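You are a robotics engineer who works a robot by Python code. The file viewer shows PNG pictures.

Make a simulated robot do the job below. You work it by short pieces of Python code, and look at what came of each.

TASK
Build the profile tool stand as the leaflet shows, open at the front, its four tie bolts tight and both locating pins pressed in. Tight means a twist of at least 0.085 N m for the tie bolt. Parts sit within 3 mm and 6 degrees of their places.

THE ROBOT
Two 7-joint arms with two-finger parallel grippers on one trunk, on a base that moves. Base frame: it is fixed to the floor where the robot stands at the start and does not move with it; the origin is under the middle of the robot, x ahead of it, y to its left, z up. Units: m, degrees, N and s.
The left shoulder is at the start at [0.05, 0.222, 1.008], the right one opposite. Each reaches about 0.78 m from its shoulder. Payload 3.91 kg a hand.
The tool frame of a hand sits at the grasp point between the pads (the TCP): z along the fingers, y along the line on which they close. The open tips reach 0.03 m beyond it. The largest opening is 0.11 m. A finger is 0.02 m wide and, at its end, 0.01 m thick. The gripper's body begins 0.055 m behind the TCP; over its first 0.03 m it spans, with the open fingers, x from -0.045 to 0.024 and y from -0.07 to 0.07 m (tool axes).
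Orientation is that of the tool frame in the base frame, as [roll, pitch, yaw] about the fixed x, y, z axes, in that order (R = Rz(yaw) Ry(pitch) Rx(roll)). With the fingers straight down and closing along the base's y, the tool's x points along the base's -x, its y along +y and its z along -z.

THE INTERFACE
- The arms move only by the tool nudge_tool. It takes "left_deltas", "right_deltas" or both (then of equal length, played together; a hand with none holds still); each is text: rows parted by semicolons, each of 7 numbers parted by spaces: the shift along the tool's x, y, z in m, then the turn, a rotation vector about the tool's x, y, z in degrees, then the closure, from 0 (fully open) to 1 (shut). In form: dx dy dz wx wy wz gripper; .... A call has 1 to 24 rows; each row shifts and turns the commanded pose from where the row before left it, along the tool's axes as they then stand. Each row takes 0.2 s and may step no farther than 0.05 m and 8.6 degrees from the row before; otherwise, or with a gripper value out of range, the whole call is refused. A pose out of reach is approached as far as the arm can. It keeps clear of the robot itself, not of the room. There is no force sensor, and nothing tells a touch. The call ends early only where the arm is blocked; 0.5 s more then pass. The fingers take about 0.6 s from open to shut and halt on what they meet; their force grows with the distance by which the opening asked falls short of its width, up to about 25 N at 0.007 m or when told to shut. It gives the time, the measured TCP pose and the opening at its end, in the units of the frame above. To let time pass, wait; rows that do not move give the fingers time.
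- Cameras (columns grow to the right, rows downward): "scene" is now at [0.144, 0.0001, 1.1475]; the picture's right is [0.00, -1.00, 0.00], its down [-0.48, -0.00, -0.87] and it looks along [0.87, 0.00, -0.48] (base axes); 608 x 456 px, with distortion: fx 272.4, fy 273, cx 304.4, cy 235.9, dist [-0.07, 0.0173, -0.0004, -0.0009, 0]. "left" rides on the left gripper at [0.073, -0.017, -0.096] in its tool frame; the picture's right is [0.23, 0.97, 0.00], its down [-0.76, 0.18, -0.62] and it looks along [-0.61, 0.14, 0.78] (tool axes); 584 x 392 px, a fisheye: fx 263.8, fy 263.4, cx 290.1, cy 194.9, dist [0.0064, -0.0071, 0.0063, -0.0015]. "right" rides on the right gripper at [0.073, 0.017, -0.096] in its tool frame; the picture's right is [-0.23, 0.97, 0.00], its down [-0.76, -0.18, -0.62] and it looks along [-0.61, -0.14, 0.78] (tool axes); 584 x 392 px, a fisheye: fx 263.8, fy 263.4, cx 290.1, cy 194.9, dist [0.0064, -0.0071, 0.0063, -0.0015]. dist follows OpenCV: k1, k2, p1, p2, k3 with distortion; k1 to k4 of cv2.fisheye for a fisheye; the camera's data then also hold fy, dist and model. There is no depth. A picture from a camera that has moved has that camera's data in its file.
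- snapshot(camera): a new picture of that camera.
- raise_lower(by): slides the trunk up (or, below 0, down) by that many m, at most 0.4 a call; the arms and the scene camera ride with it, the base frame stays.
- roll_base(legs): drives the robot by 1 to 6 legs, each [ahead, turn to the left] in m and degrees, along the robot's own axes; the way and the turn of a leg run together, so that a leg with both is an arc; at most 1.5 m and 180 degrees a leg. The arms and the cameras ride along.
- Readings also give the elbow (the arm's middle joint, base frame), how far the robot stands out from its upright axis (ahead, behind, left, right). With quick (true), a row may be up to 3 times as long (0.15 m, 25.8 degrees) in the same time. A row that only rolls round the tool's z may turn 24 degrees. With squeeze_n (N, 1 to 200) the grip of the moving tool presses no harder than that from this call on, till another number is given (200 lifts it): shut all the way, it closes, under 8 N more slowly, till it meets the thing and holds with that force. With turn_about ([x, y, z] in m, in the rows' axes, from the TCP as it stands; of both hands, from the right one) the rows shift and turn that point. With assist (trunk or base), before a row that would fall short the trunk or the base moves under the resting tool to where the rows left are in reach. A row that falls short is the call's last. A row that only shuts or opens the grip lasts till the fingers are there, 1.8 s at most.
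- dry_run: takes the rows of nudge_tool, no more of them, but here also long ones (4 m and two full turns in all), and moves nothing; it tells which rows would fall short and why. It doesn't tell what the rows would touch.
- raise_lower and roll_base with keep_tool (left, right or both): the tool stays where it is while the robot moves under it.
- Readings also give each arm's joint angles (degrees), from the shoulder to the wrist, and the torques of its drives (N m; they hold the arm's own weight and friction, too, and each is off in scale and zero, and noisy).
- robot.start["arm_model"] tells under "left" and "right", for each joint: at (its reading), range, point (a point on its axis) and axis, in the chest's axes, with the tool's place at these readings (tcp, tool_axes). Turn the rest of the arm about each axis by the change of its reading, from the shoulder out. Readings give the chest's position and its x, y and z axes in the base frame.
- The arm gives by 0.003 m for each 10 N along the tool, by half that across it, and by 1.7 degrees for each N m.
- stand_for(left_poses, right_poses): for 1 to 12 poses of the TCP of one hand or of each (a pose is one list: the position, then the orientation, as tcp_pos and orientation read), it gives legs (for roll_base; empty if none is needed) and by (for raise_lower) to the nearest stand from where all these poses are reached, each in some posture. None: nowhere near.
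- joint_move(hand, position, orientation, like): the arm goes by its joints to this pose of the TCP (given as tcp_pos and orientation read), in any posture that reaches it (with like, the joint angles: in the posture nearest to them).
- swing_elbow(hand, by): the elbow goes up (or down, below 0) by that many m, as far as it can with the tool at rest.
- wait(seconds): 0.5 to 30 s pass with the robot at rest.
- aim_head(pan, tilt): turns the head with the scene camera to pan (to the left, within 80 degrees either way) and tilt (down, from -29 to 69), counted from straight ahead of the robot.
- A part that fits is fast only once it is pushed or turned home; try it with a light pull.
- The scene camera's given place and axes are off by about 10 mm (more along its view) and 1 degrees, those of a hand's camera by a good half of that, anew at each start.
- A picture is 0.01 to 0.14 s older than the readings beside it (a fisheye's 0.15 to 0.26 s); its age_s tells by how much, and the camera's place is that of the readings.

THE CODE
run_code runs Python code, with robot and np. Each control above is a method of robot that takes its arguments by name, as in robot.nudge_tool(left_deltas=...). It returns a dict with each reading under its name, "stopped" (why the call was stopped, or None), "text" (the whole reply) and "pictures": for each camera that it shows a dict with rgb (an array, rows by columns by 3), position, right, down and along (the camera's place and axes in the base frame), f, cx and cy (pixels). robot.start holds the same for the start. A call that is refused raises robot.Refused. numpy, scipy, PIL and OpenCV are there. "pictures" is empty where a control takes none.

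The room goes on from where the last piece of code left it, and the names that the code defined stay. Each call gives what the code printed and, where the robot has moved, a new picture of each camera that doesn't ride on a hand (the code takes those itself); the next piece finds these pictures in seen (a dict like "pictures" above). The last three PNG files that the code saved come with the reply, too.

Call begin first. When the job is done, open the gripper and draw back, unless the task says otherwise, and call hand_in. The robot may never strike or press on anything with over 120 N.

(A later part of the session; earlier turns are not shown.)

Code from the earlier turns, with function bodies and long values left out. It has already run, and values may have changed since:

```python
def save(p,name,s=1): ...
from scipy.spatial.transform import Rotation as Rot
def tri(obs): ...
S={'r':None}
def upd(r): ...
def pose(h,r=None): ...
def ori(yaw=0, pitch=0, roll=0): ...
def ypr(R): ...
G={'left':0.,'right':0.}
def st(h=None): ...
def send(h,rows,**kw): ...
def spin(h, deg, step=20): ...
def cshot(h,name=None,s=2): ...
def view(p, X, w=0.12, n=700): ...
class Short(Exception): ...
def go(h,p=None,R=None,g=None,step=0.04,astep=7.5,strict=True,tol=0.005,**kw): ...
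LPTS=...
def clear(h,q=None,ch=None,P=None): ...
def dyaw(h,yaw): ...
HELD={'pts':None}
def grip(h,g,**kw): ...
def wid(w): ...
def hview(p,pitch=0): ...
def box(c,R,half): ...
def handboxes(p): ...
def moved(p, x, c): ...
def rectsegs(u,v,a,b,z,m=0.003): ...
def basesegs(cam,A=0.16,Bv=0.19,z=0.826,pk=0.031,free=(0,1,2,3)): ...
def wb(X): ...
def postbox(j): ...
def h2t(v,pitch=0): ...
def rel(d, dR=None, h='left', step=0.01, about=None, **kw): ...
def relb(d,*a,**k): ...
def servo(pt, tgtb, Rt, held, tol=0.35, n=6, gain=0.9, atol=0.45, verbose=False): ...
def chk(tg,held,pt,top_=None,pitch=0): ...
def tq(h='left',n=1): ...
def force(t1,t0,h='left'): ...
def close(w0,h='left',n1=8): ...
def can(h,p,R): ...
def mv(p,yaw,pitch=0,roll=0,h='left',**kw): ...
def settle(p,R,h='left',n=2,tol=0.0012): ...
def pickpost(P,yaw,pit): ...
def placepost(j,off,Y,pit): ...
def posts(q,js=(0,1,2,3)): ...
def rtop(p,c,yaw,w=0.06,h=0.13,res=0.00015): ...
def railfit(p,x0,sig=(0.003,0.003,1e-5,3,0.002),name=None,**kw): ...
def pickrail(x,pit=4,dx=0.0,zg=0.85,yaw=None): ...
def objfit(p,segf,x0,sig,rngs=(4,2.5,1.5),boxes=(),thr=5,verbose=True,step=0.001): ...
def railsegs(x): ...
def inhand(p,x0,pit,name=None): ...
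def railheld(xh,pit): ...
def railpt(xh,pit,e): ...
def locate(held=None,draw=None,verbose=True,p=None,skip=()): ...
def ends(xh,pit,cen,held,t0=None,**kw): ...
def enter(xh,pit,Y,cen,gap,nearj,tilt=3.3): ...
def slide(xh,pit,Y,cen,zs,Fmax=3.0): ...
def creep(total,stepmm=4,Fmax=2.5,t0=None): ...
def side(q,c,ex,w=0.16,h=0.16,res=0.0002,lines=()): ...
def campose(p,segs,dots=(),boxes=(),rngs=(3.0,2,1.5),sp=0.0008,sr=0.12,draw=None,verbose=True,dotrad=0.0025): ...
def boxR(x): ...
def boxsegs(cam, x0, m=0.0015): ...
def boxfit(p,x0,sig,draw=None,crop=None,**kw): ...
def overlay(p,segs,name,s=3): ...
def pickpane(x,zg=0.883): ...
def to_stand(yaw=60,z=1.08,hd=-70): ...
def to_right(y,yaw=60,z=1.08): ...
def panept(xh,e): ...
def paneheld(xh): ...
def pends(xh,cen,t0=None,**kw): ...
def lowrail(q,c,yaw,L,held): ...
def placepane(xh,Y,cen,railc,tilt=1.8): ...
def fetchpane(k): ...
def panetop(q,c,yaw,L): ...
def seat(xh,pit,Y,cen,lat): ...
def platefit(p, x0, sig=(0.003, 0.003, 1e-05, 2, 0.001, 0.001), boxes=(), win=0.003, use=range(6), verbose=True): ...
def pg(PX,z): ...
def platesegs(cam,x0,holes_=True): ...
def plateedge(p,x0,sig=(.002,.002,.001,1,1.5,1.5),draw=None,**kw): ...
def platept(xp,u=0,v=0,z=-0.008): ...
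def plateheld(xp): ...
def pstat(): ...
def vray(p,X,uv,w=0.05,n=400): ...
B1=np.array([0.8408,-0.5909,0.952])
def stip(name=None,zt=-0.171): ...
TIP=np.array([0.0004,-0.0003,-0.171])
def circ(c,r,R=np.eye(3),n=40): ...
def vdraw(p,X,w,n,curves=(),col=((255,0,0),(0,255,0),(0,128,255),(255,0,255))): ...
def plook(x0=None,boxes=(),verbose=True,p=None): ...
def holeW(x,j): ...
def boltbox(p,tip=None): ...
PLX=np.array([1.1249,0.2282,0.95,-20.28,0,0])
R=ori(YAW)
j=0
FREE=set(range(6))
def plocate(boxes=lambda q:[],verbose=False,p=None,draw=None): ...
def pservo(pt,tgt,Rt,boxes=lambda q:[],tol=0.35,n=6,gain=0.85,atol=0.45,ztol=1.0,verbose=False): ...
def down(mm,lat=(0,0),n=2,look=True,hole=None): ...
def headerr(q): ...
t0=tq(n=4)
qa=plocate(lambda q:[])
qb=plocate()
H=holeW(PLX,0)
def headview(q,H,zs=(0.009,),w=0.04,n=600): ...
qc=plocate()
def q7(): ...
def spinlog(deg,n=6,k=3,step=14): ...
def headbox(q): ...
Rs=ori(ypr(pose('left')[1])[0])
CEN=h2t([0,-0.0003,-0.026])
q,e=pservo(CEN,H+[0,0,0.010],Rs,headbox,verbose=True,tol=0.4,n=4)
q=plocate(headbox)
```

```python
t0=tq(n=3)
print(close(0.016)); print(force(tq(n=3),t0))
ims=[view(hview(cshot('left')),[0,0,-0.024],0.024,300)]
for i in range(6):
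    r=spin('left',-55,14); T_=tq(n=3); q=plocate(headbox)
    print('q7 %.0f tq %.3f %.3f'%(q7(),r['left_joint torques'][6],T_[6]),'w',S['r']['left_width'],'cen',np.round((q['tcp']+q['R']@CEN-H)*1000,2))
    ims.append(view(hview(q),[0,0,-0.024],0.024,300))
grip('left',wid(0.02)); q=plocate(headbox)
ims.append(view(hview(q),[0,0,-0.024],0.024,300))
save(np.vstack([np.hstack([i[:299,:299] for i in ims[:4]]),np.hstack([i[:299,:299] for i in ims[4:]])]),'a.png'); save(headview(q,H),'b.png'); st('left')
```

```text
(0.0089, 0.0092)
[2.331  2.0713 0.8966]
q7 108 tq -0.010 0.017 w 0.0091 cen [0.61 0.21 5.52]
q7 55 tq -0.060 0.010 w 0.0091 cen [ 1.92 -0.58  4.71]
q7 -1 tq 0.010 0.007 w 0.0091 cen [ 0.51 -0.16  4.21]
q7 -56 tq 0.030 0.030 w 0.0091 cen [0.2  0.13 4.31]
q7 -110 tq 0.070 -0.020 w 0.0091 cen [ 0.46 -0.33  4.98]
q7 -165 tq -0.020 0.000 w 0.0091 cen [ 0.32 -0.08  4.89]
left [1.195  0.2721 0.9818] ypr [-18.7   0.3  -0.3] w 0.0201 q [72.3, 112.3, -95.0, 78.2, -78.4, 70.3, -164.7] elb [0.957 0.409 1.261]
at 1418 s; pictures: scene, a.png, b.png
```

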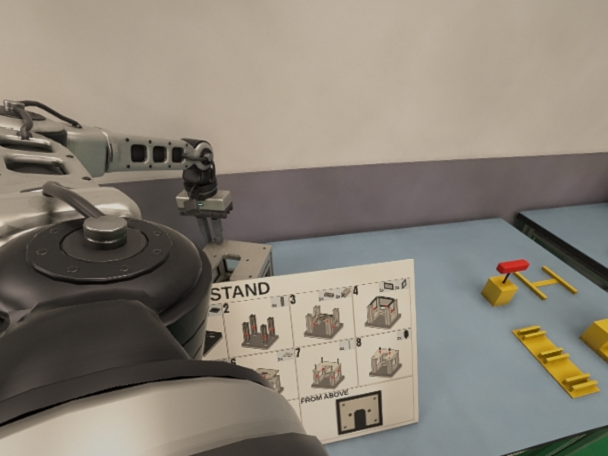

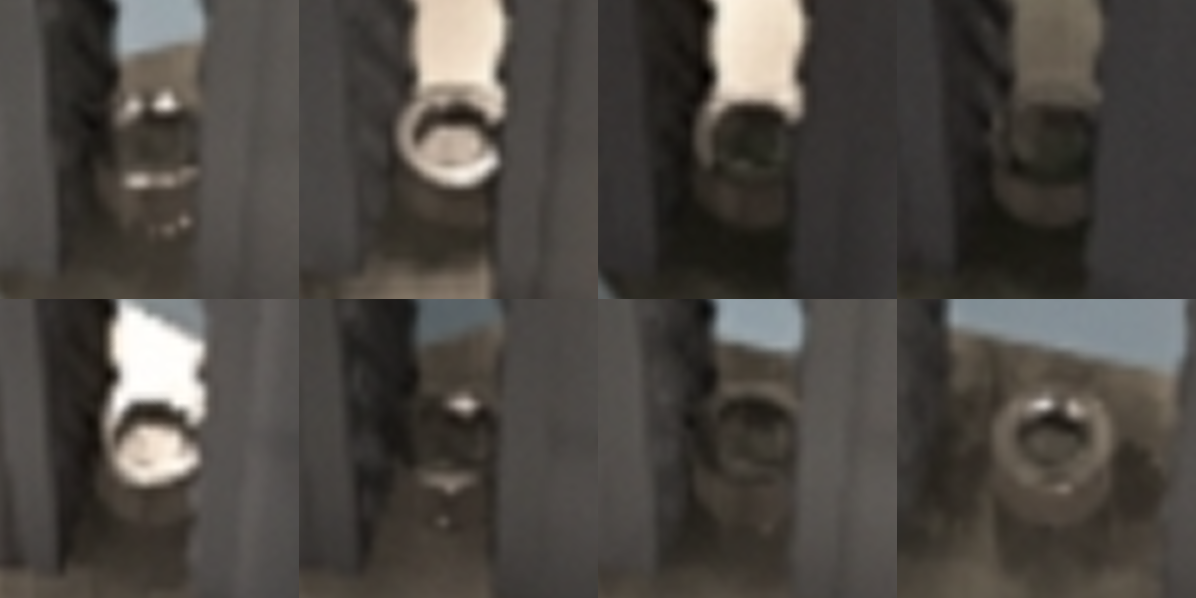

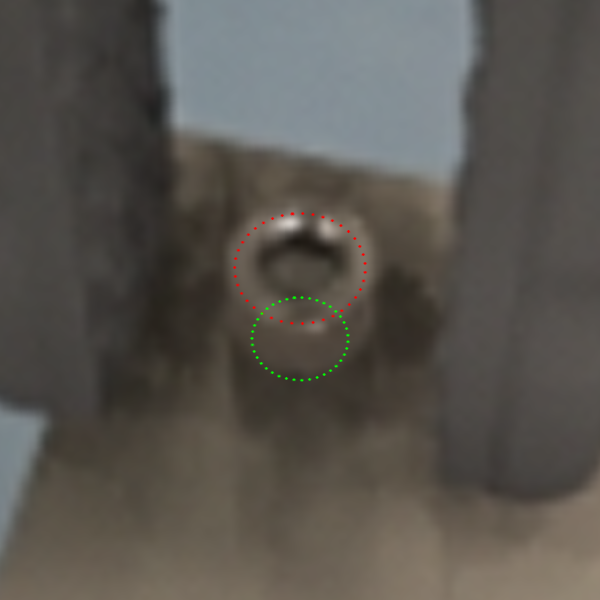

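```python
OFF={k:np.zeros(3) for k in range(4)}; OFF[0]=np.array([0.0004,-0.0001,0])
def cenerr(q,j): return (q['tcp']+q['R']@CEN-holeW(PLX,j)-OFF[j])*1000
def wind(j,zc=5.6,q7t=165,tol=0.5):
    # open, swing back, centre over the head; zc: height of CEN (4 mm above the tips) over the plate
    grip('left',wid(0.02)); rel([0,0,0.002],step=0.002)
    spin('left',q7t-q7(),22)
    for i in range(5):
        q=plocate(headbox); e=cenerr(q,j); e[2]-=zc
        Rt=ori(ypr(q['R'])[0]); dR=Rt@q['R'].T; ang=np.degrees(Rot.from_matrix(dR).magnitude())
        if np.abs(e[:2]).max()<tol and -0.7<e[2]<0.6 and ang<0.7: break
        if i<4: rel(-e*0.85/1000,dR if ang>0.45 else None,about=CEN,step=0.003)
    print('  wind',i,np.round(e,2),'q',S['r']['left_joint angles'])
    return q
def stroke(j,deg=330,lead=0.0,step=14,n=3):
    w=close(0.016)
    k=int(np.ceil(deg/step)); r=send('left',[[0,0,lead/1000/k,0,0,deg/k,G['left']]]*k)
    a=r['left_joint torques'][6]; b=tq(n=n)[6]; q=plocate(headbox)
    print('  stroke w',w,S['r']['left_width'],'q7 %.0f tq %.3f %.3f'%(q7(),a,b),'cen',np.round(cenerr(q,j),2)); return q
ims=[]
for i in range(2):
    q=wind(0,5.8); ims.append(headview(q,H)); q=stroke(0,330,0.7)
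t0=tq(n=4); rel([0,0,0.002],step=0.002); print('pull',force(tq(n=4),t0)); q=plocate(headbox); print(np.round(cenerr(q,0),2)); rel([0,0,-0.0015],step=0.002)
grip('left',wid(0.02)); q=plocate(headbox); ims.append(headview(q,H))
save(np.hstack(ims),'b.png')
```

```text
wind 1 [0.26 0.05 0.09] q [53.7, 111.4, -87.1, 77.4, -69.0, 63.2, 162.7]
  stroke w (0.0086, 0.0086) 0.0086 q7 -165 tq 0.030 0.030 cen [-0.04 -0.01  5.13]
  wind 1 [-0.09  0.15  0.26] q [47.3, 111.9, -83.9, 77.7, -65.6, 61.2, 161.7]
  stroke w (0.0089, 0.0087) 0.0086 q7 -166 tq -0.060 0.077 cen [-0.   -0.    5.18]
pull [ -1.7822  -0.53   -11.551 ]
[-0.    0.01  5.17]
at 1455 s; pictures: scene, b.png
```

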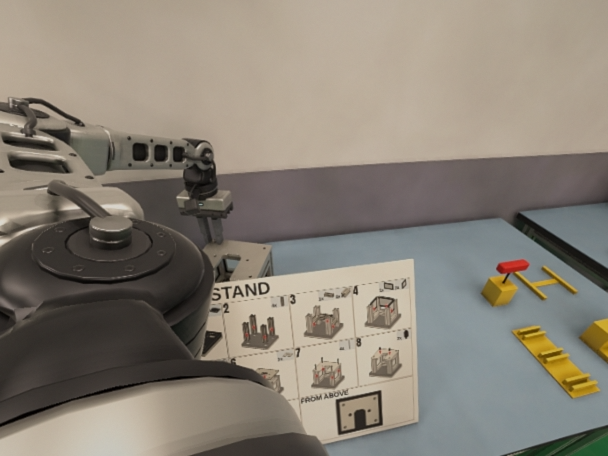

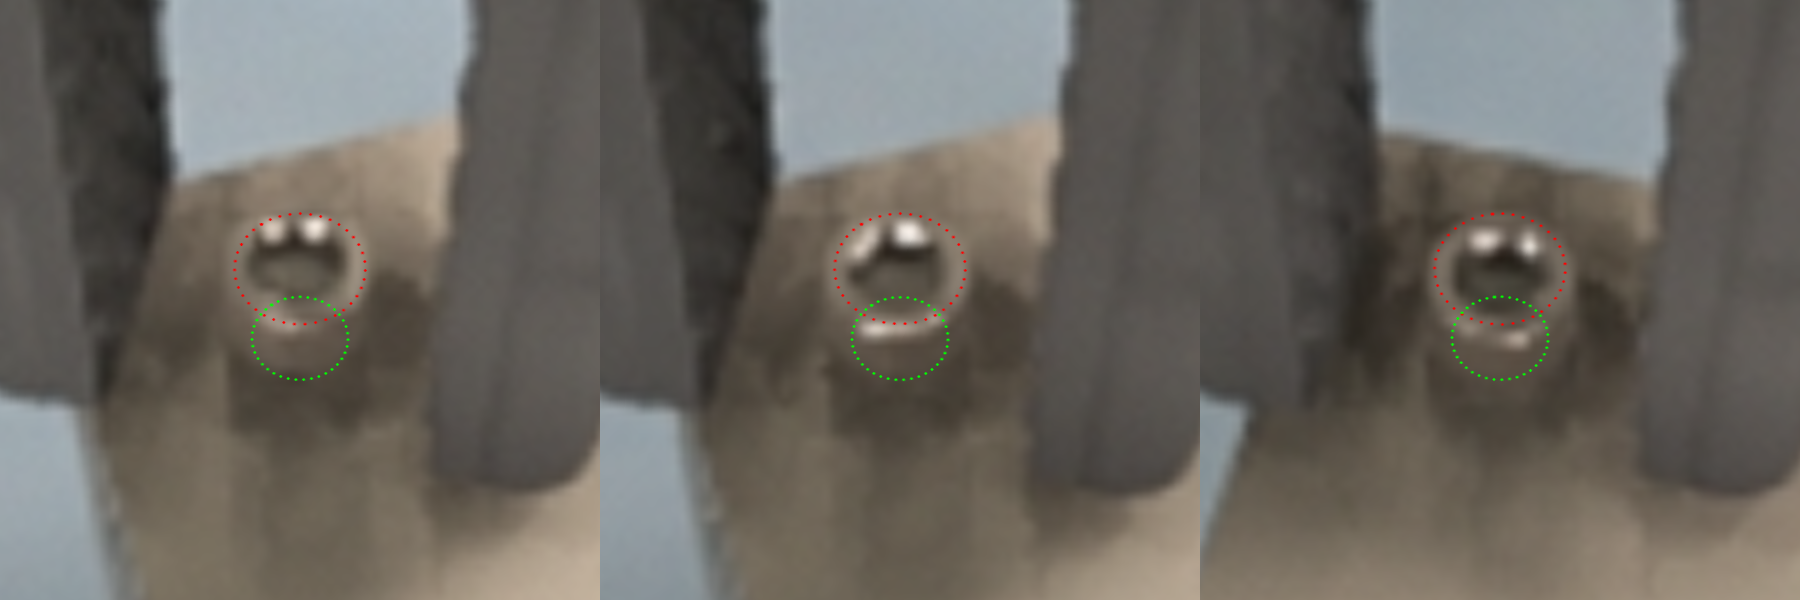

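```python
rel([0,0,0.06],step=0.02); HELD['pts']=None
spin('left',60-ypr(pose('left')[1])[0]); st('left')
to_right(-0.222)
upd(robot.aim_head(pan=40,tilt=45))
def hoverbolt(B):
    grip('left',wid(0.03))
    mv([B[0],B[1],1.06],0); mv([B[0],B[1],0.995],0); a=cshot('left')
    mv([B[0],B[1],0.995],-90); b=cshot('left'); st('left')
    save(np.hstack([vdraw(p,B,0.04,600,[circ(B,0.0045)])[:599] for p in (a,b)]),'b.png'); return a,b
B2=B1+[0,-0.032,0]; pa,pb=hoverbolt(B2)
```

```text
left [1.1946 0.2708 1.0409] ypr [60.2 -0.2  0.1] w 0.02 q [66.8, 114.9, -81.9, 78.9, -77.7, 79.2, -85.9] elb [0.953 0.416 1.282]
base [  0.4924  -0.2236 -90.7   ] sweep clearance 0.117
left [ 1.0703 -0.4607  1.0805] ypr [39.3 -0.   0.1] w 0.02 q [64.2, 115.2, -68.7, 100.6, -79.9, 85.9, -62.8] elb [ 0.99  -0.185  1.292]
left [ 0.8403 -0.6223  0.9942] ypr [-89.8   0.1   0.4] w 0.0298 q [57.3, 72.3, -62.1, 109.3, -100.5, 90.0, -144.3] elb [ 0.988 -0.376  1.189]
at 1472 s; pictures: scene, b.png
```

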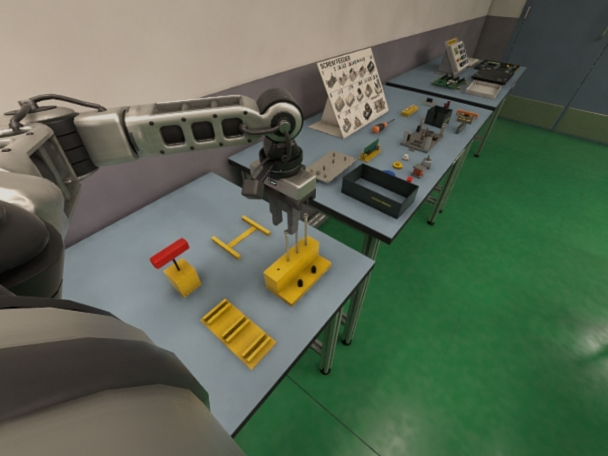

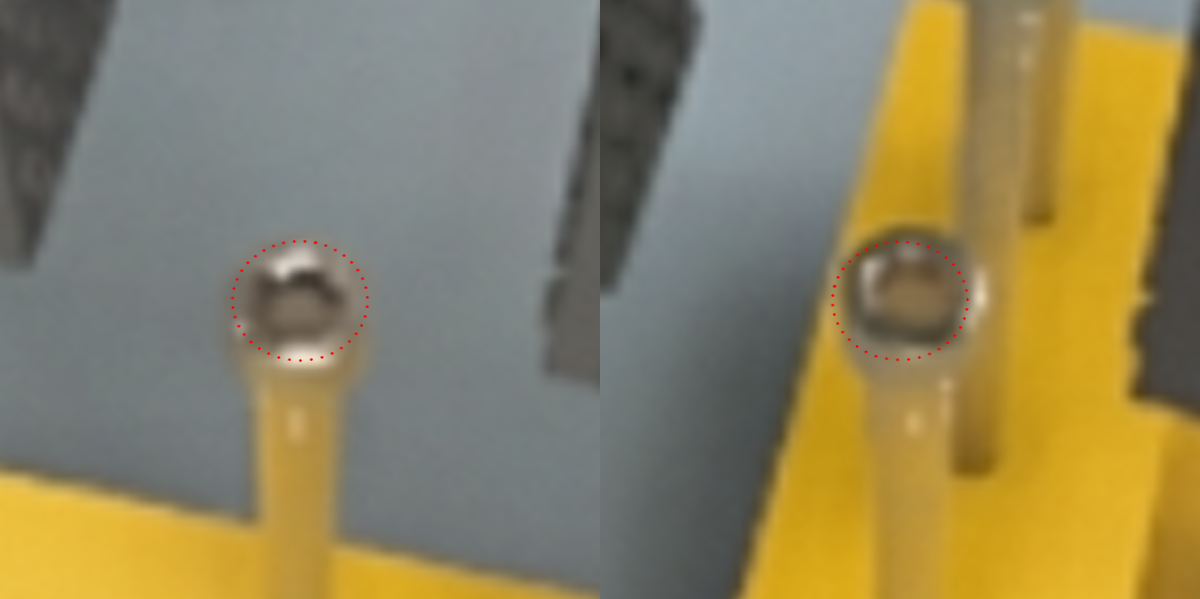

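```python
def takebolt(B):
    R=ori(-90); tgt=np.array([B[0]+0.0003,B[1],B[2]+0.0226])
    go('left',tgt+[0,0,0.012],R,step=0.008); go('left',tgt,R,step=0.006); settle(tgt,R,n=3,tol=0.0009)
    a=cshot('left'); print('head in hand',np.round(ori(-90)@R.T@(B-a['tcp'])*1000,2))
    w=close(0.016); print(w); b=cshot('left'); t0=tq(n=3)
    if not 0.007<w[1]<0.011: raise Short()
    go('left',tgt+[0,0,0.015],R,step=0.005); F=force(tq(n=3),t0); print('F',np.round(F,1))
    if F[2]<-3: raise Short()
    go('left',tgt+[0,0,0.065],R,step=0.008); go('left',[tgt[0],tgt[1],1.14],R,step=0.015); c=cshot('left','a.png'); st('left')
    tw=c['tcp']+c['R']@h2t(TIP)
    save(np.hstack([view(hview(a),[0,0,-0.0226],0.04,500)[:499],view(hview(b),[0,0,-0.0226],0.04,500)[:499],view(hview(c),[0,0,-0.0226],0.04,500)[:499]]),'b.png')
    return c
def runout():
    ims=[]
    for k in range(4):
        if k: spin('left',90)
        im,ex,p_,R_=stip(); ims.append(im)
    save(np.hstack(ims),'c.png',1.5); spin('left',-120); print(ex)
X,res=tri([(pa,vray(pa,B2,(297,303),0.04,600)),(pb,vray(pb,B2,(312,287),0.04,600))]); print(X,res)
B2=np.array([X[0],X[1],0.952]); c=takebolt(B2); runout()
```

```text
[ 0.8399 -0.6231  0.9536] [0.2, 0.2]
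head in hand [ -0.01   1.79 -22.8 ]
(0.0094, 0.0093)
F [ 0.2 -0.1 -0. ]
left [ 0.8403 -0.6232  1.1387] ypr [-90.3  -0.3   0.1] w 0.0092 q [77.7, 69.9, -57.3, 106.9, -87.8, 111.7, -143.2] elb [ 0.984 -0.399  1.223]
[-0.7042 -0.71    0.    ]
at 1495 s; pictures: scene, a.png, b.png, c.png
```

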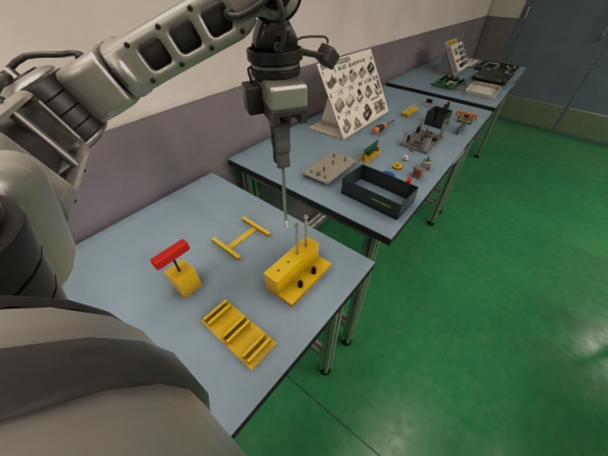

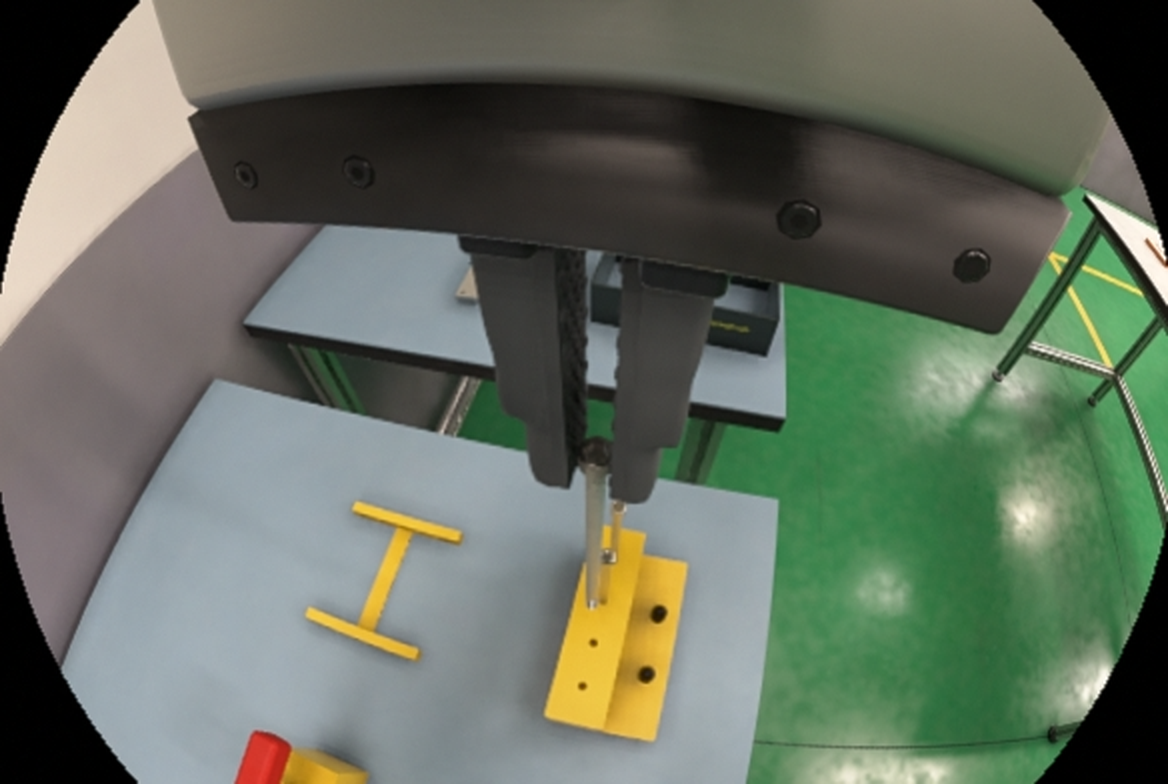

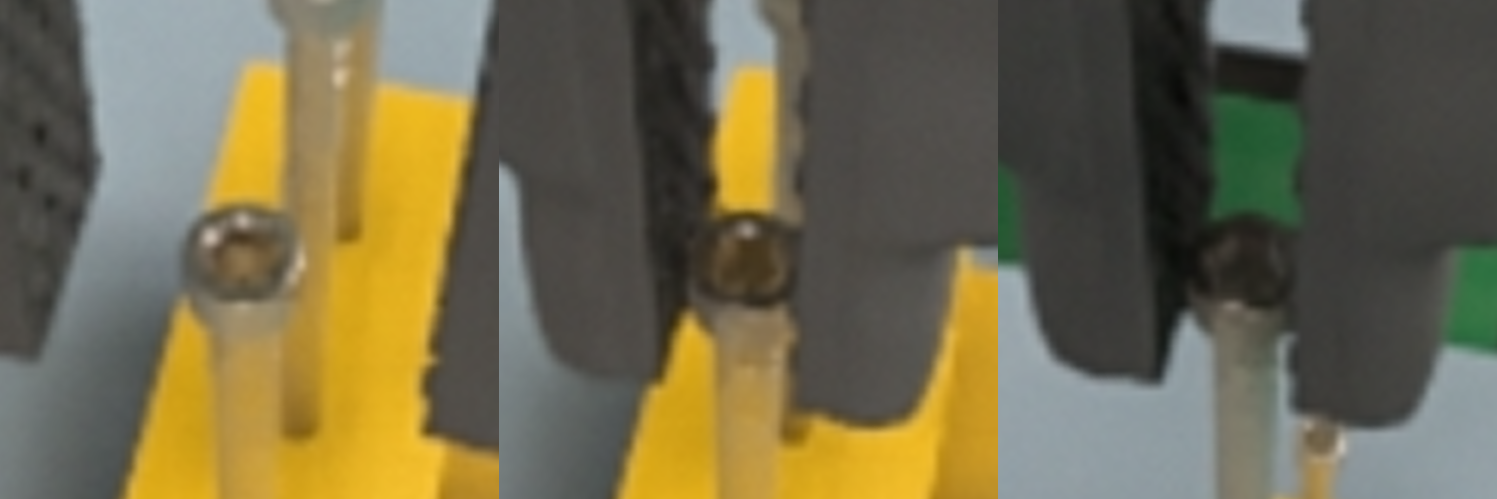

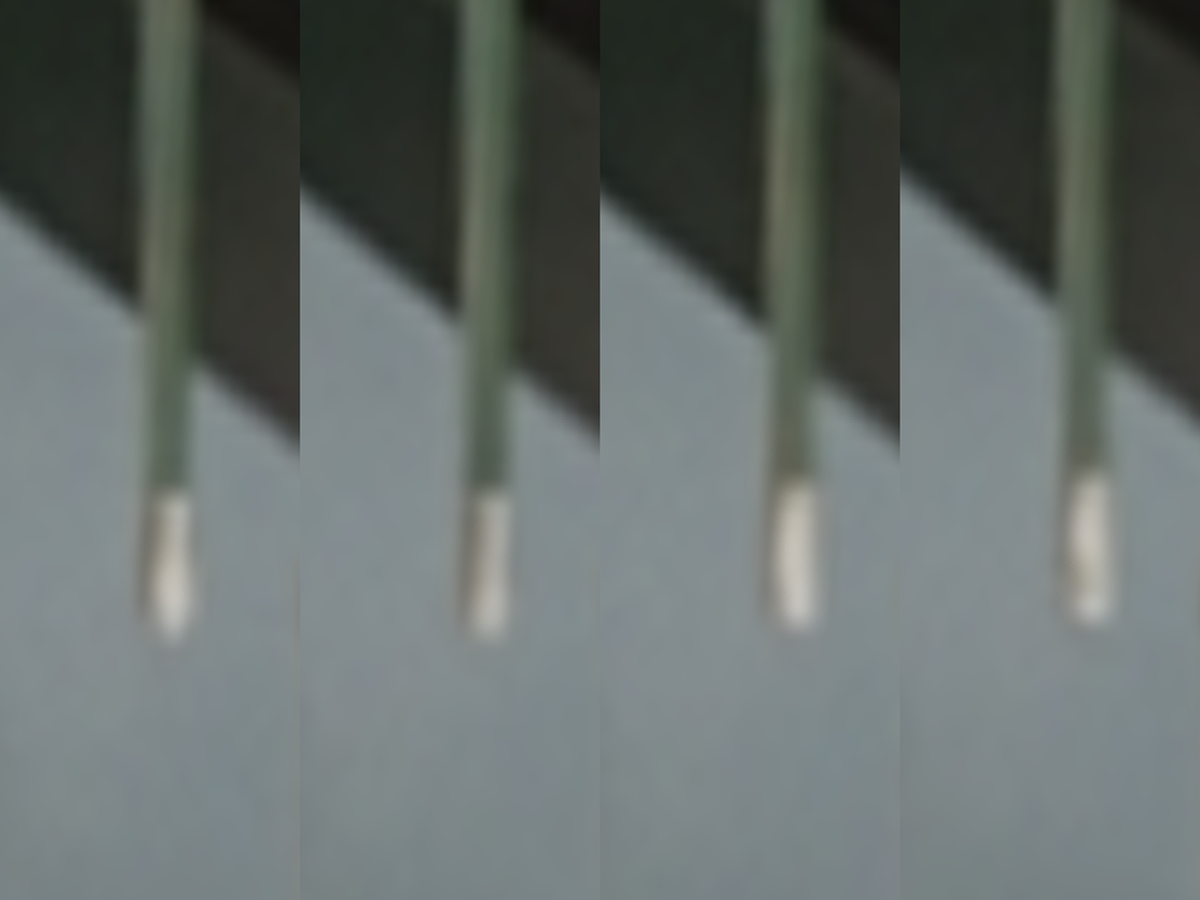

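```python
TIP=np.array([-0.0013,0.0011,-0.1715]); HEAD=np.array([-0.0012,-0.0003,-0.024])
def boltR(yaw):
    a=(HEAD-TIP)/np.linalg.norm(HEAD-TIP); R=ori(yaw); aw=R@h2t(a); v=np.cross(aw,[0,0,1.])
    return Rot.from_rotvec(v).as_matrix()@R
def bb(q): return boltbox(q)+headbox(q)
def headerr(q): return (q['tcp']+q['R']@h2t(HEAD)-holeW(PLX,j))*1000
def replate(boxes=()):
    global PLX
    p=cshot('left'); x=PLX.copy()
    x=platefit(p,x,boxes=boxes(p) if callable(boxes) else boxes,use=sorted(FREE),win=0.005)
    x=plateedge(p,x,sig=(.002,.002,1e-5,1,1e-3,1e-3),boxes=boxes(p) if callable(boxes) else boxes,verbose=False)
    print('plate moved in my frame by',np.round((x-PLX)[:2]*1000,2),np.round(x[3]-PLX[3],2)); x[2]=0.95; x[4:]=0; PLX=x; return p
def carry(jj,yaw=69.6):
    global j,R
    j=jj; HELD['pts']=np.array([h2t([0,0,z]) for z in (-0.05,-0.1,-0.171)])
    mv([0.86,-0.58,1.17],60); to_stand(60,1.17); upd(robot.aim_head(pan=60,tilt=35))
    replate(bb); R=boltR(yaw)
    tgt=holeW(PLX,j)+[0,0,0.010]-R@h2t(TIP); mv([tgt[0],tgt[1],1.16],yaw); go('left',tgt,R,step=0.01); settle(tgt,R); st('left'); print(clear('left'))
def aimbolt():
    q,e=pservo(h2t(TIP),holeW(PLX,j)+[0,0,0.0035],R,bb,tol=0.45,atol=0.6,n=8)
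    tipW=q['tcp']+q['R']@h2t(TIP)
    save(vdraw(q,tipW,0.04,800,[circ(tipW,0.0025),circ(holeW(PLX,j),0.0033)]),'b.png'); save(q['rgb'][::-1,::-1].copy(),'a.png',2); return q,e
carry(3); q,e=aimbolt()
```

```text
base [  0.4934   0.1836 -90.3   ] sweep clearance 0.135
base [  0.4952   0.186  -69.9   ] sweep clearance 0.140
left [1.1141 0.2107 1.1712] ypr [81.1  0.2 -0. ] w 0.0092 q [64.6, 120.9, -56.1, 98.2, -75.6, 99.5, -46.7] elb [0.925 0.425 1.31 ]
  platefit [1, 3, 4, 5] [-0.2  -0.2   0.14  0.08  0.    0.05  0.07  0.08]
plate moved in my frame by [0.78 1.13] 0.09
left [1.055  0.1878 1.1319] ypr [69.6 -0.  -0.5] w 0.0092 q [67.0, 124.9, -62.8, 115.6, -75.2, 91.2, -46.5] elb [0.908 0.439 1.31 ]
[0.1578 0.1876 0.169  0.1232 0.1725]
  err [-1.42  0.05  7.44] ang [ 0.04 -0.11 -0.09]
  err [0.36 0.77 1.2 ] ang [ 0.04 -0.13 -0.06]
  err [ 0.16 -0.25  1.22] ang [ 0.02 -0.16 -0.09]
  err [ 0.13 -0.26  0.04] ang [ 0.01 -0.13 -0.08]
at 1511 s; pictures: scene, b.png, a.png
```

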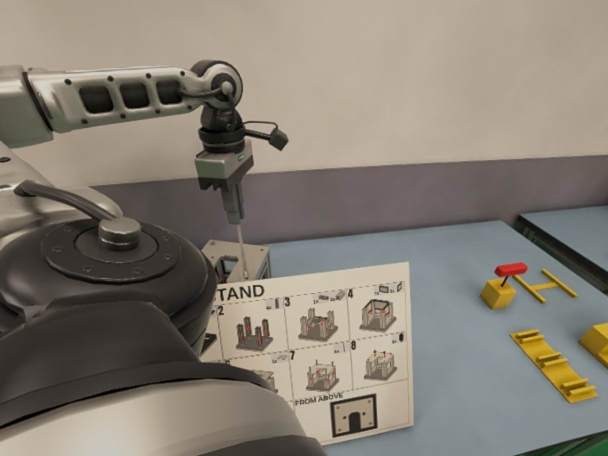

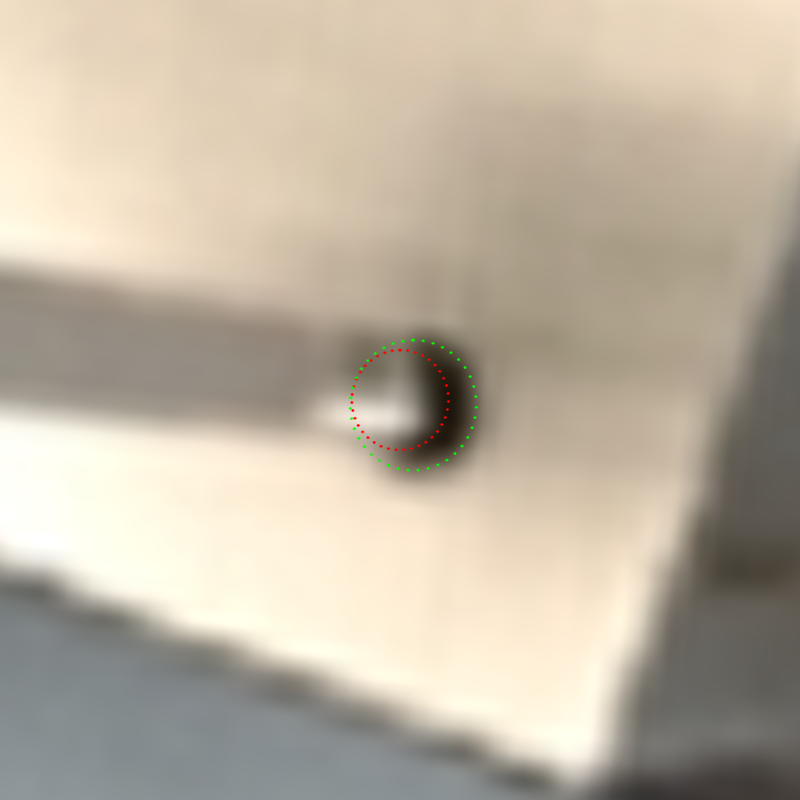

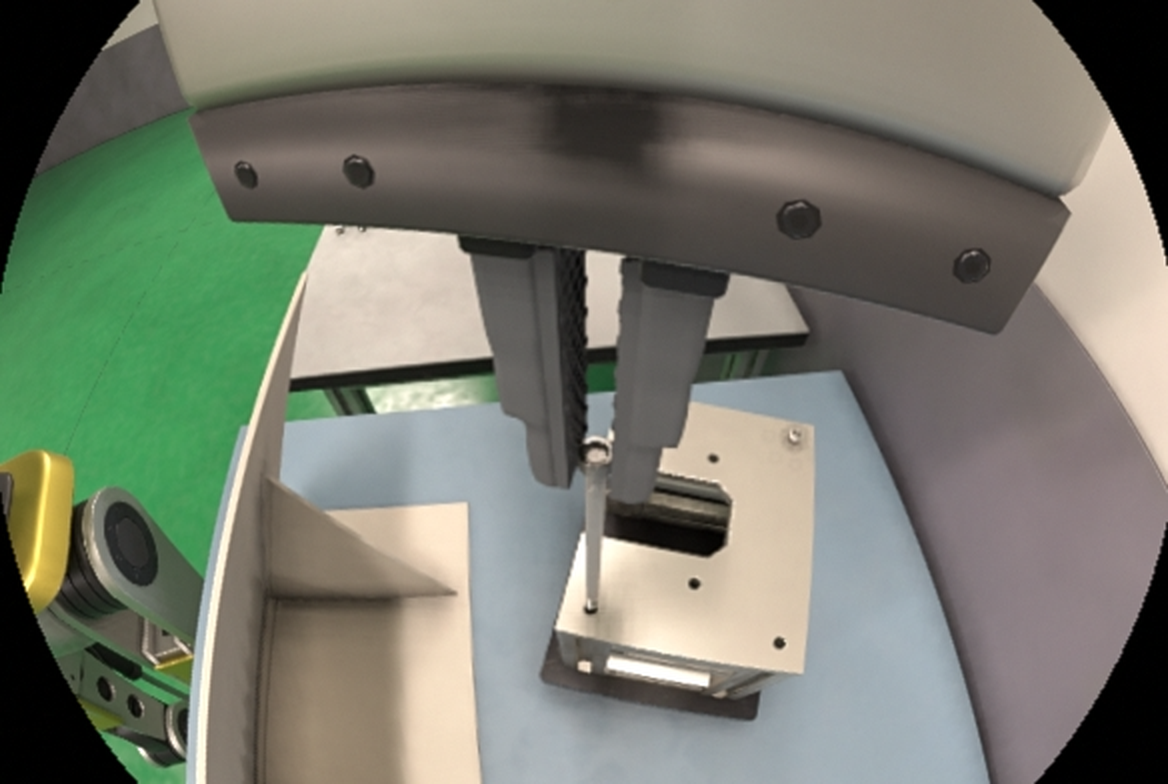

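```python
TIP=np.array([-0.0005,0.0003,-0.1715]); R=boltR(69.6)
q,e=aimbolt()
def insert():
    global t0
    t0=tq(n=4)
    F,e,q=down(2,-0.6*(plocate(bb)['tcp']*0)[:2])
    while e[2]>-15:
        F,e,q=down(2,(0,0) if np.abs(e[:2]).max()<0.7 else -0.5*e[:2])
        if F[2]>2.5: print('blocked'); return F,e,q
    while e[2]>-127:
        t0=tq(n=2)
        F,e,q=down(min(15,e[2]+130),-0.6*(headerr(q)[:2]-[0.3,0]))
        if F[2]>3: print('blocked'); return F,e,q
    t0=tq(n=4)
    while e[2]>-139 and F[2]<2.5:
        F,e,q=down(1.5 if e[2]<-134 else 3,n=3)
    return F,e,q
def down(mm,lat=(0,0),n=2):
    rel([lat[0]/1000,lat[1]/1000,-mm/1000],step=0.003)
    F=force(tq(n=n),t0); q=plocate(bb); e=(q['tcp']+q['R']@h2t(TIP)-holeW(PLX,j))*1000
    print('F',np.round(F,1),'tip',np.round(e,2),'head',np.round(headerr(q)[:2],2)); return F,e,q
F,e,q=insert(); save(q['rgb'][::-1,::-1].copy(),'a.png',2); st('left'); print(clear('left'))
```

```text
err [1.22 0.26 0.05] ang [-0.16  0.27 -0.09]
  err [ 0.17  0.42 -0.11] ang [-0.14  0.29 -0.07]
F [-0.4 -0.2 -0.5] tip [ 0.27 -0.06  1.67] head [-0.52 -0.48]
F [0.1 0.3 0. ] tip [-0.74  0.01 -0.53] head [-1.57 -0.36]
F [ 0.1 -0.  -0.5] tip [ 0.23 -0.17 -2.31] head [-0.42 -0.57]
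F [ 0.1  0.1 -0.4] tip [-0.29 -0.08 -4.26] head [-1.02 -0.56]
F [ 0.2 -0.  -0.7] tip [-0.31 -0.11 -6.28] head [-1.08 -0.5 ]
F [-0.4  0.1 -0.2] tip [-0.1  -0.17 -8.64] head [-0.8  -0.59]
F [ 0.1 -0.1 -0.3] tip [ -0.09  -0.15 -10.69] head [-0.92 -0.48]
F [-0.4 -0.1 -0.8] tip [ -0.04  -0.09 -12.49] head [-0.84 -0.42]
F [ 0.   0.1 -1.2] tip [ -0.15  -0.69 -14.32] head [-0.82 -1.09]
F [ 0.2 -0.1 -0.4] tip [ -0.13  -0.67 -16.5 ] head [-0.89 -0.92]
F [ 0.4  0.  -1.9] tip [  1.24  -0.05 -31.99] head [ 0.52 -0.43]
F [ 0.7  0.2 -1.3] tip [  0.57   0.12 -46.26] head [-0.31 -0.15]
F [ 0.1 -0.1 -1. ] tip [  0.68   0.02 -61.26] head [-0.03 -0.14]
F [ 0.4 -0.   0. ] tip [  0.89  -0.69 -75.79] head [ 0.22 -0.88]
F [-0.5  0.  -0.4] tip [  2.59   0.39 -91.79] head [1.09 0.04]
F [ 0.5 -0.1  2. ] tip [   2.08    0.54 -106.06] head [0.32 0.49]
F [ 0.  -0.3 -0.8] tip [   2.03    0.7  -121.05] head [0.21 0.41]
F [ 0.3 -0.5 -1. ] tip [   1.88    0.2  -129.95] head [0.05 0.02]
F [ 0.1 -0.3 -0.3] tip [   1.78    0.13 -132.64] head [-0.02 -0.1 ]
F [ 0.  -0.  -0.5] tip [   1.81   -0.01 -136.11] head [-0.08 -0.23]
F [ 0.2 -0.1 -0.8] tip [   1.87   -0.08 -137.28] head [-0.09 -0.2 ]
F [-2.1  0.7 -1.1] tip [   1.83    0.46 -139.59] head [0.26 0.18]
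left [1.056  0.1876 0.9807] ypr [69.5  0.1 -0.7] w 0.0092 q [64.4, 118.9, -89.7, 116.1, -89.2, 64.3, -43.5] elb [0.934 0.418 1.292]
[0.143  0.1083 0.086  0.0549 0.0951]
at 1580 s; pictures: scene, b.png, a.png
```

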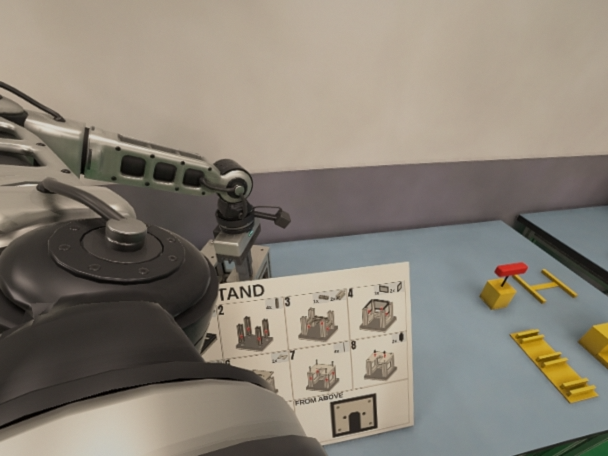

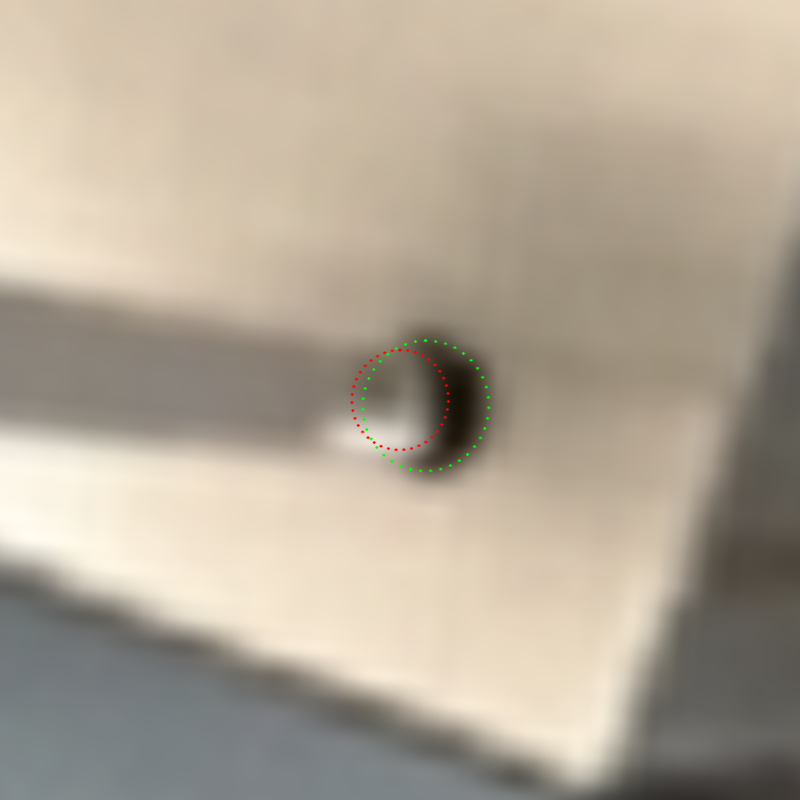

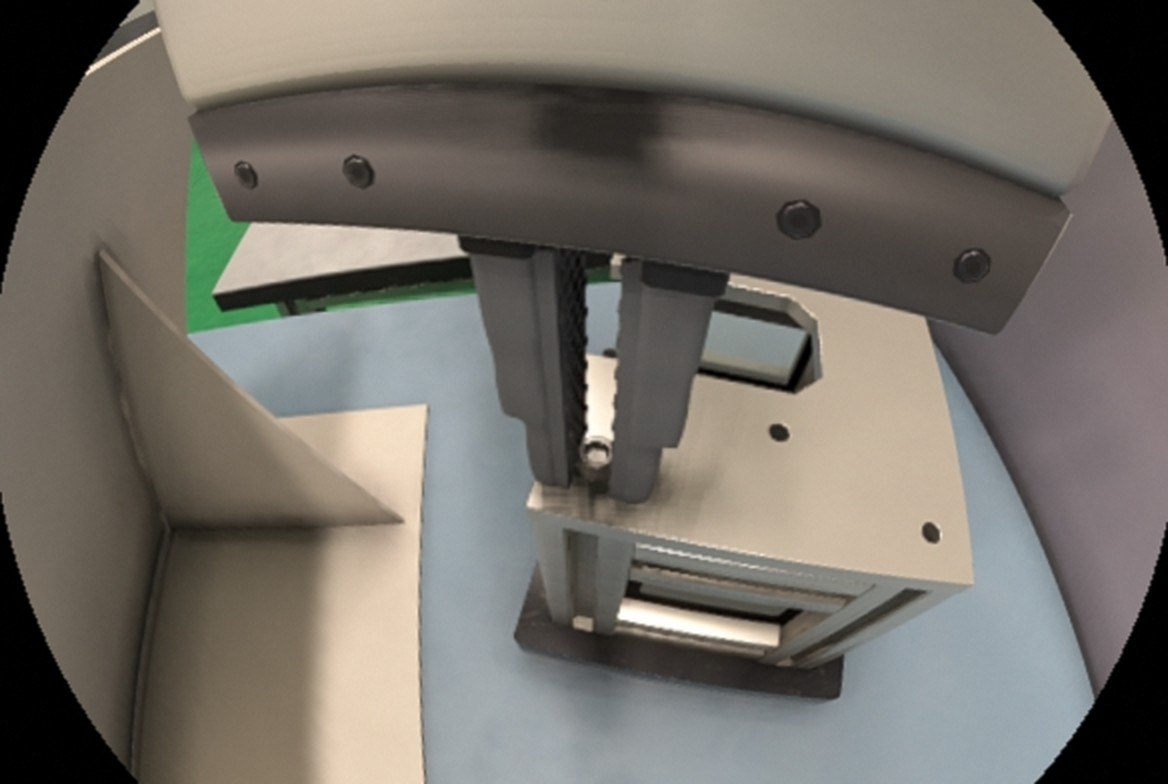

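```python
grip('left',wid(0.02)); FREE.discard(3); H=holeW(PLX,3); rel([0,0,0.003],step=0.003)
q0=np.array(S['r']['left_joint angles'],float)
for a in range(-170,171,20):
    qq=q0.copy(); qq[6]=a; print(a,np.round(clear('left',qq),3))
q=plocate(headbox); save(headview(q,H),'b.png')
print(LPTS.min(0),LPTS.max(0))
```

```text
-170 [0.144 0.11  0.086 0.06  0.05 ]
-150 [0.144 0.11  0.086 0.075 0.034]
-130 [0.144 0.11  0.086 0.092 0.028]
-110 [0.144 0.11  0.086 0.104 0.03 ]
-90 [0.144 0.11  0.086 0.087 0.042]
-70 [0.144 0.11  0.086 0.07  0.061]
-50 [0.144 0.11  0.086 0.057 0.086]
-30 [0.144 0.11  0.086 0.049 0.113]
-10 [0.144 0.11  0.086 0.046 0.134]
10 [0.144 0.11  0.086 0.049 0.147]
30 [0.144 0.11  0.086 0.059 0.155]
50 [0.144 0.11  0.086 0.072 0.158]
70 [0.144 0.11  0.086 0.084 0.154]
90 [0.144 0.11  0.086 0.068 0.144]
110 [0.144 0.11  0.086 0.056 0.13 ]
130 [0.144 0.11  0.086 0.048 0.114]
150 [0.144 0.11  0.086 0.046 0.097]
170 [0.144 0.11  0.086 0.05  0.072]
[ 0.783 -0.098  0.8  ] [0.961 0.327 1.078]
at 1582 s; pictures: scene, b.png
```

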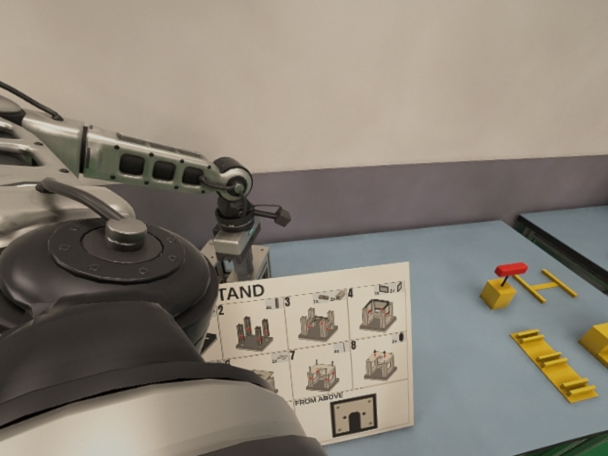

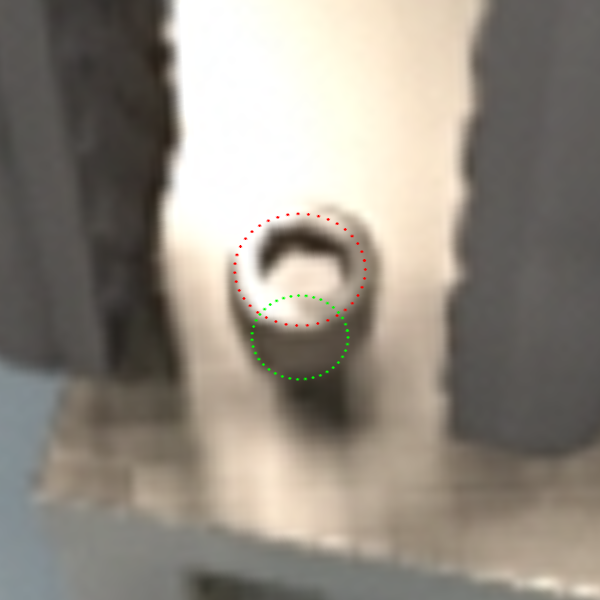

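```python
OFF[3]=np.array([0.0002,0,0]); ims=[]
for i in range(4):
    q=wind(3,5.8); ims.append(headview(q,H,w=0.03,n=450)[:449,:449]); q=stroke(3,248,0.5); print(np.round(clear('left'),3))
t0=tq(n=4); rel([0,0,0.0012],step=0.002); print('pull',force(tq(n=4),t0)); q=plocate(headbox); print(np.round(cenerr(q,3),2))
grip('left',wid(0.02)); q=plocate(headbox)
save(np.hstack(ims),'b.png'); save(headview(q,H),'a.png')
```

```text
wind 1 [0.08 0.32 0.53] q [62.7, 118.5, -88.5, 115.9, -88.5, 64.4, 165.1]
  stroke w (0.0087, 0.0087) 0.0087 q7 -83 tq -0.110 0.043 cen [0.06 0.02 5.97]
[0.141 0.108 0.086 0.081 0.048]
  wind 2 [0.49 0.41 0.45] q [62.6, 118.4, -88.6, 115.8, -88.6, 64.0, 165.4]
  stroke w (0.0089, 0.0089) 0.0089 q7 -83 tq -0.070 0.047 cen [-0.39  0.02  5.59]
[0.141 0.109 0.086 0.081 0.048]
  wind 2 [ 0.1   0.38 -0.01] q [61.9, 118.6, -88.0, 116.0, -88.1, 63.8, 165.1]
  stroke w (0.009, 0.0086) 0.0085 q7 -83 tq -0.030 -0.013 cen [-0.8  -0.09  5.79]
[0.143 0.109 0.087 0.082 0.049]
  wind 3 [-0.07 -0.37 -0.19] q [63.1, 118.4, -88.8, 115.8, -88.4, 64.3, 165.3]
  stroke w (0.009, 0.0091) 0.009 q7 -82 tq 0.020 0.013 cen [0.01 0.14 5.26]
[0.141 0.108 0.086 0.081 0.048]
pull [-1.5274 -3.0939 -7.6256]
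[0.2  0.27 5.21]
at 1646 s; pictures: scene, b.png, a.png
```

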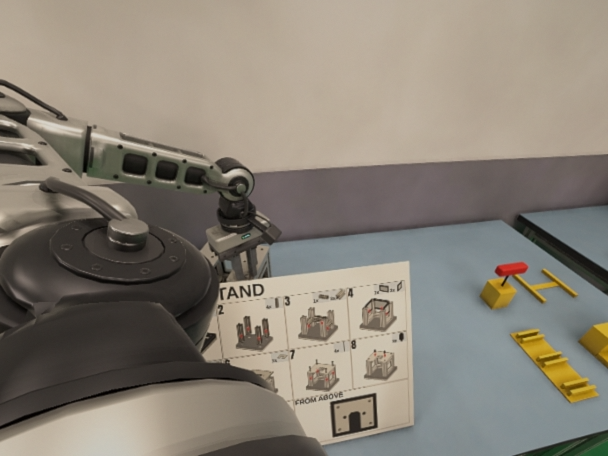

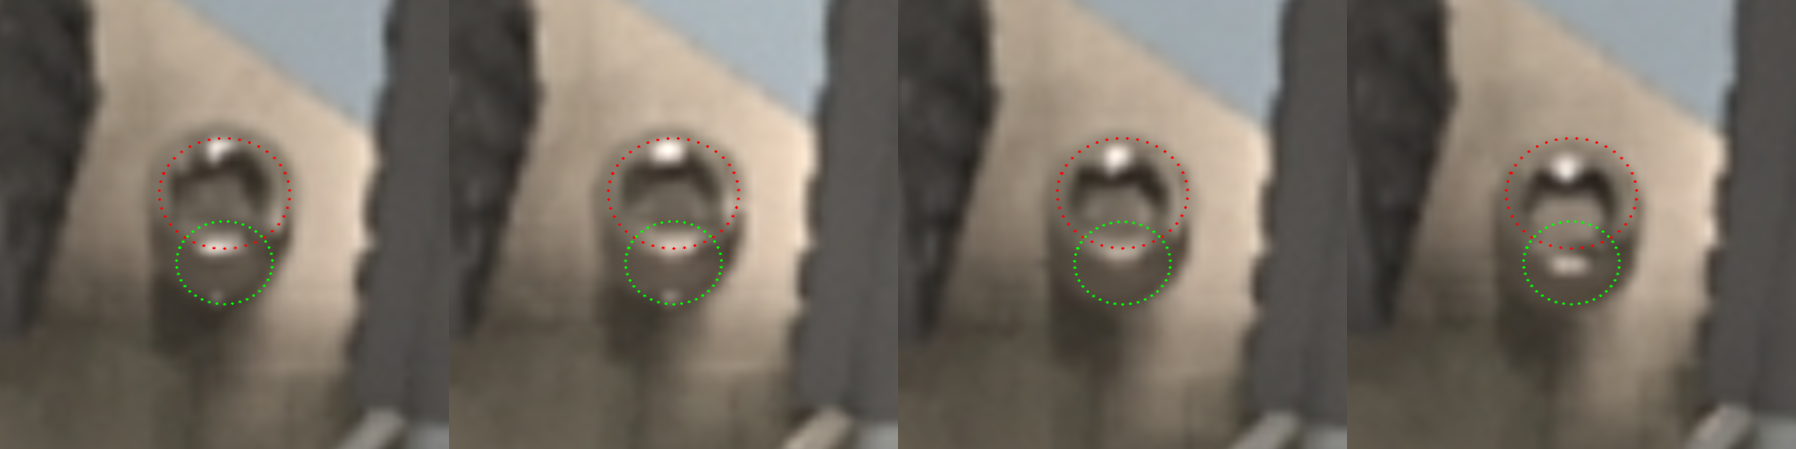

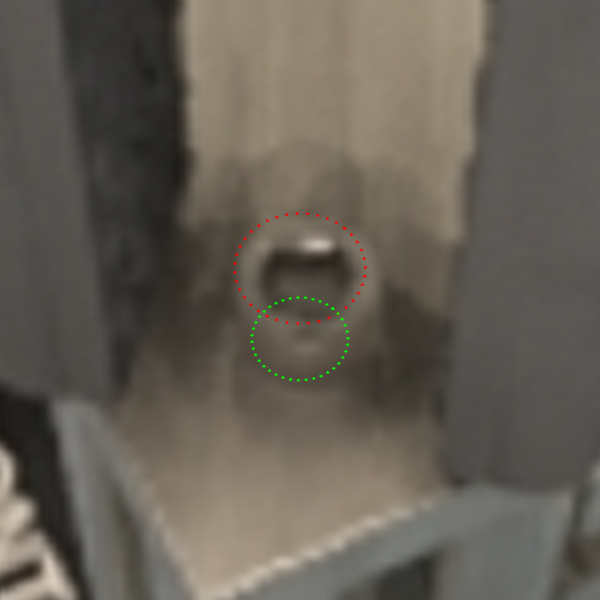

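```python
def leave(y=-0.222):
    rel([0.01,0,0.07],step=0.02); HELD['pts']=None
    spin('left',dyaw('left',60)); to_right(y); upd(robot.aim_head(pan=40,tilt=45))
rel([0,0,0.012],step=0.006); leave()
B3=np.array([0.8402,-0.655,0.952]); pa,pb=hoverbolt(B3)
```

```text
base [  0.4905  -0.2089 -90.9   ] sweep clearance 0.119
left [ 1.0727 -0.4444  1.0798] ypr [38.7 -0.1  0. ] w 0.0199 q [64.4, 115.5, -70.7, 100.5, -80.1, 84.3, -64.3] elb [ 0.989 -0.172  1.295]
left [ 0.8391 -0.6573  0.9961] ypr [-90.   -0.1   0. ] w 0.0297 q [63.5, 64.9, -66.4, 97.5, -100.9, 90.9, -149.2] elb [ 0.97  -0.4    1.184]
at 1664 s; pictures: scene, b.png
```

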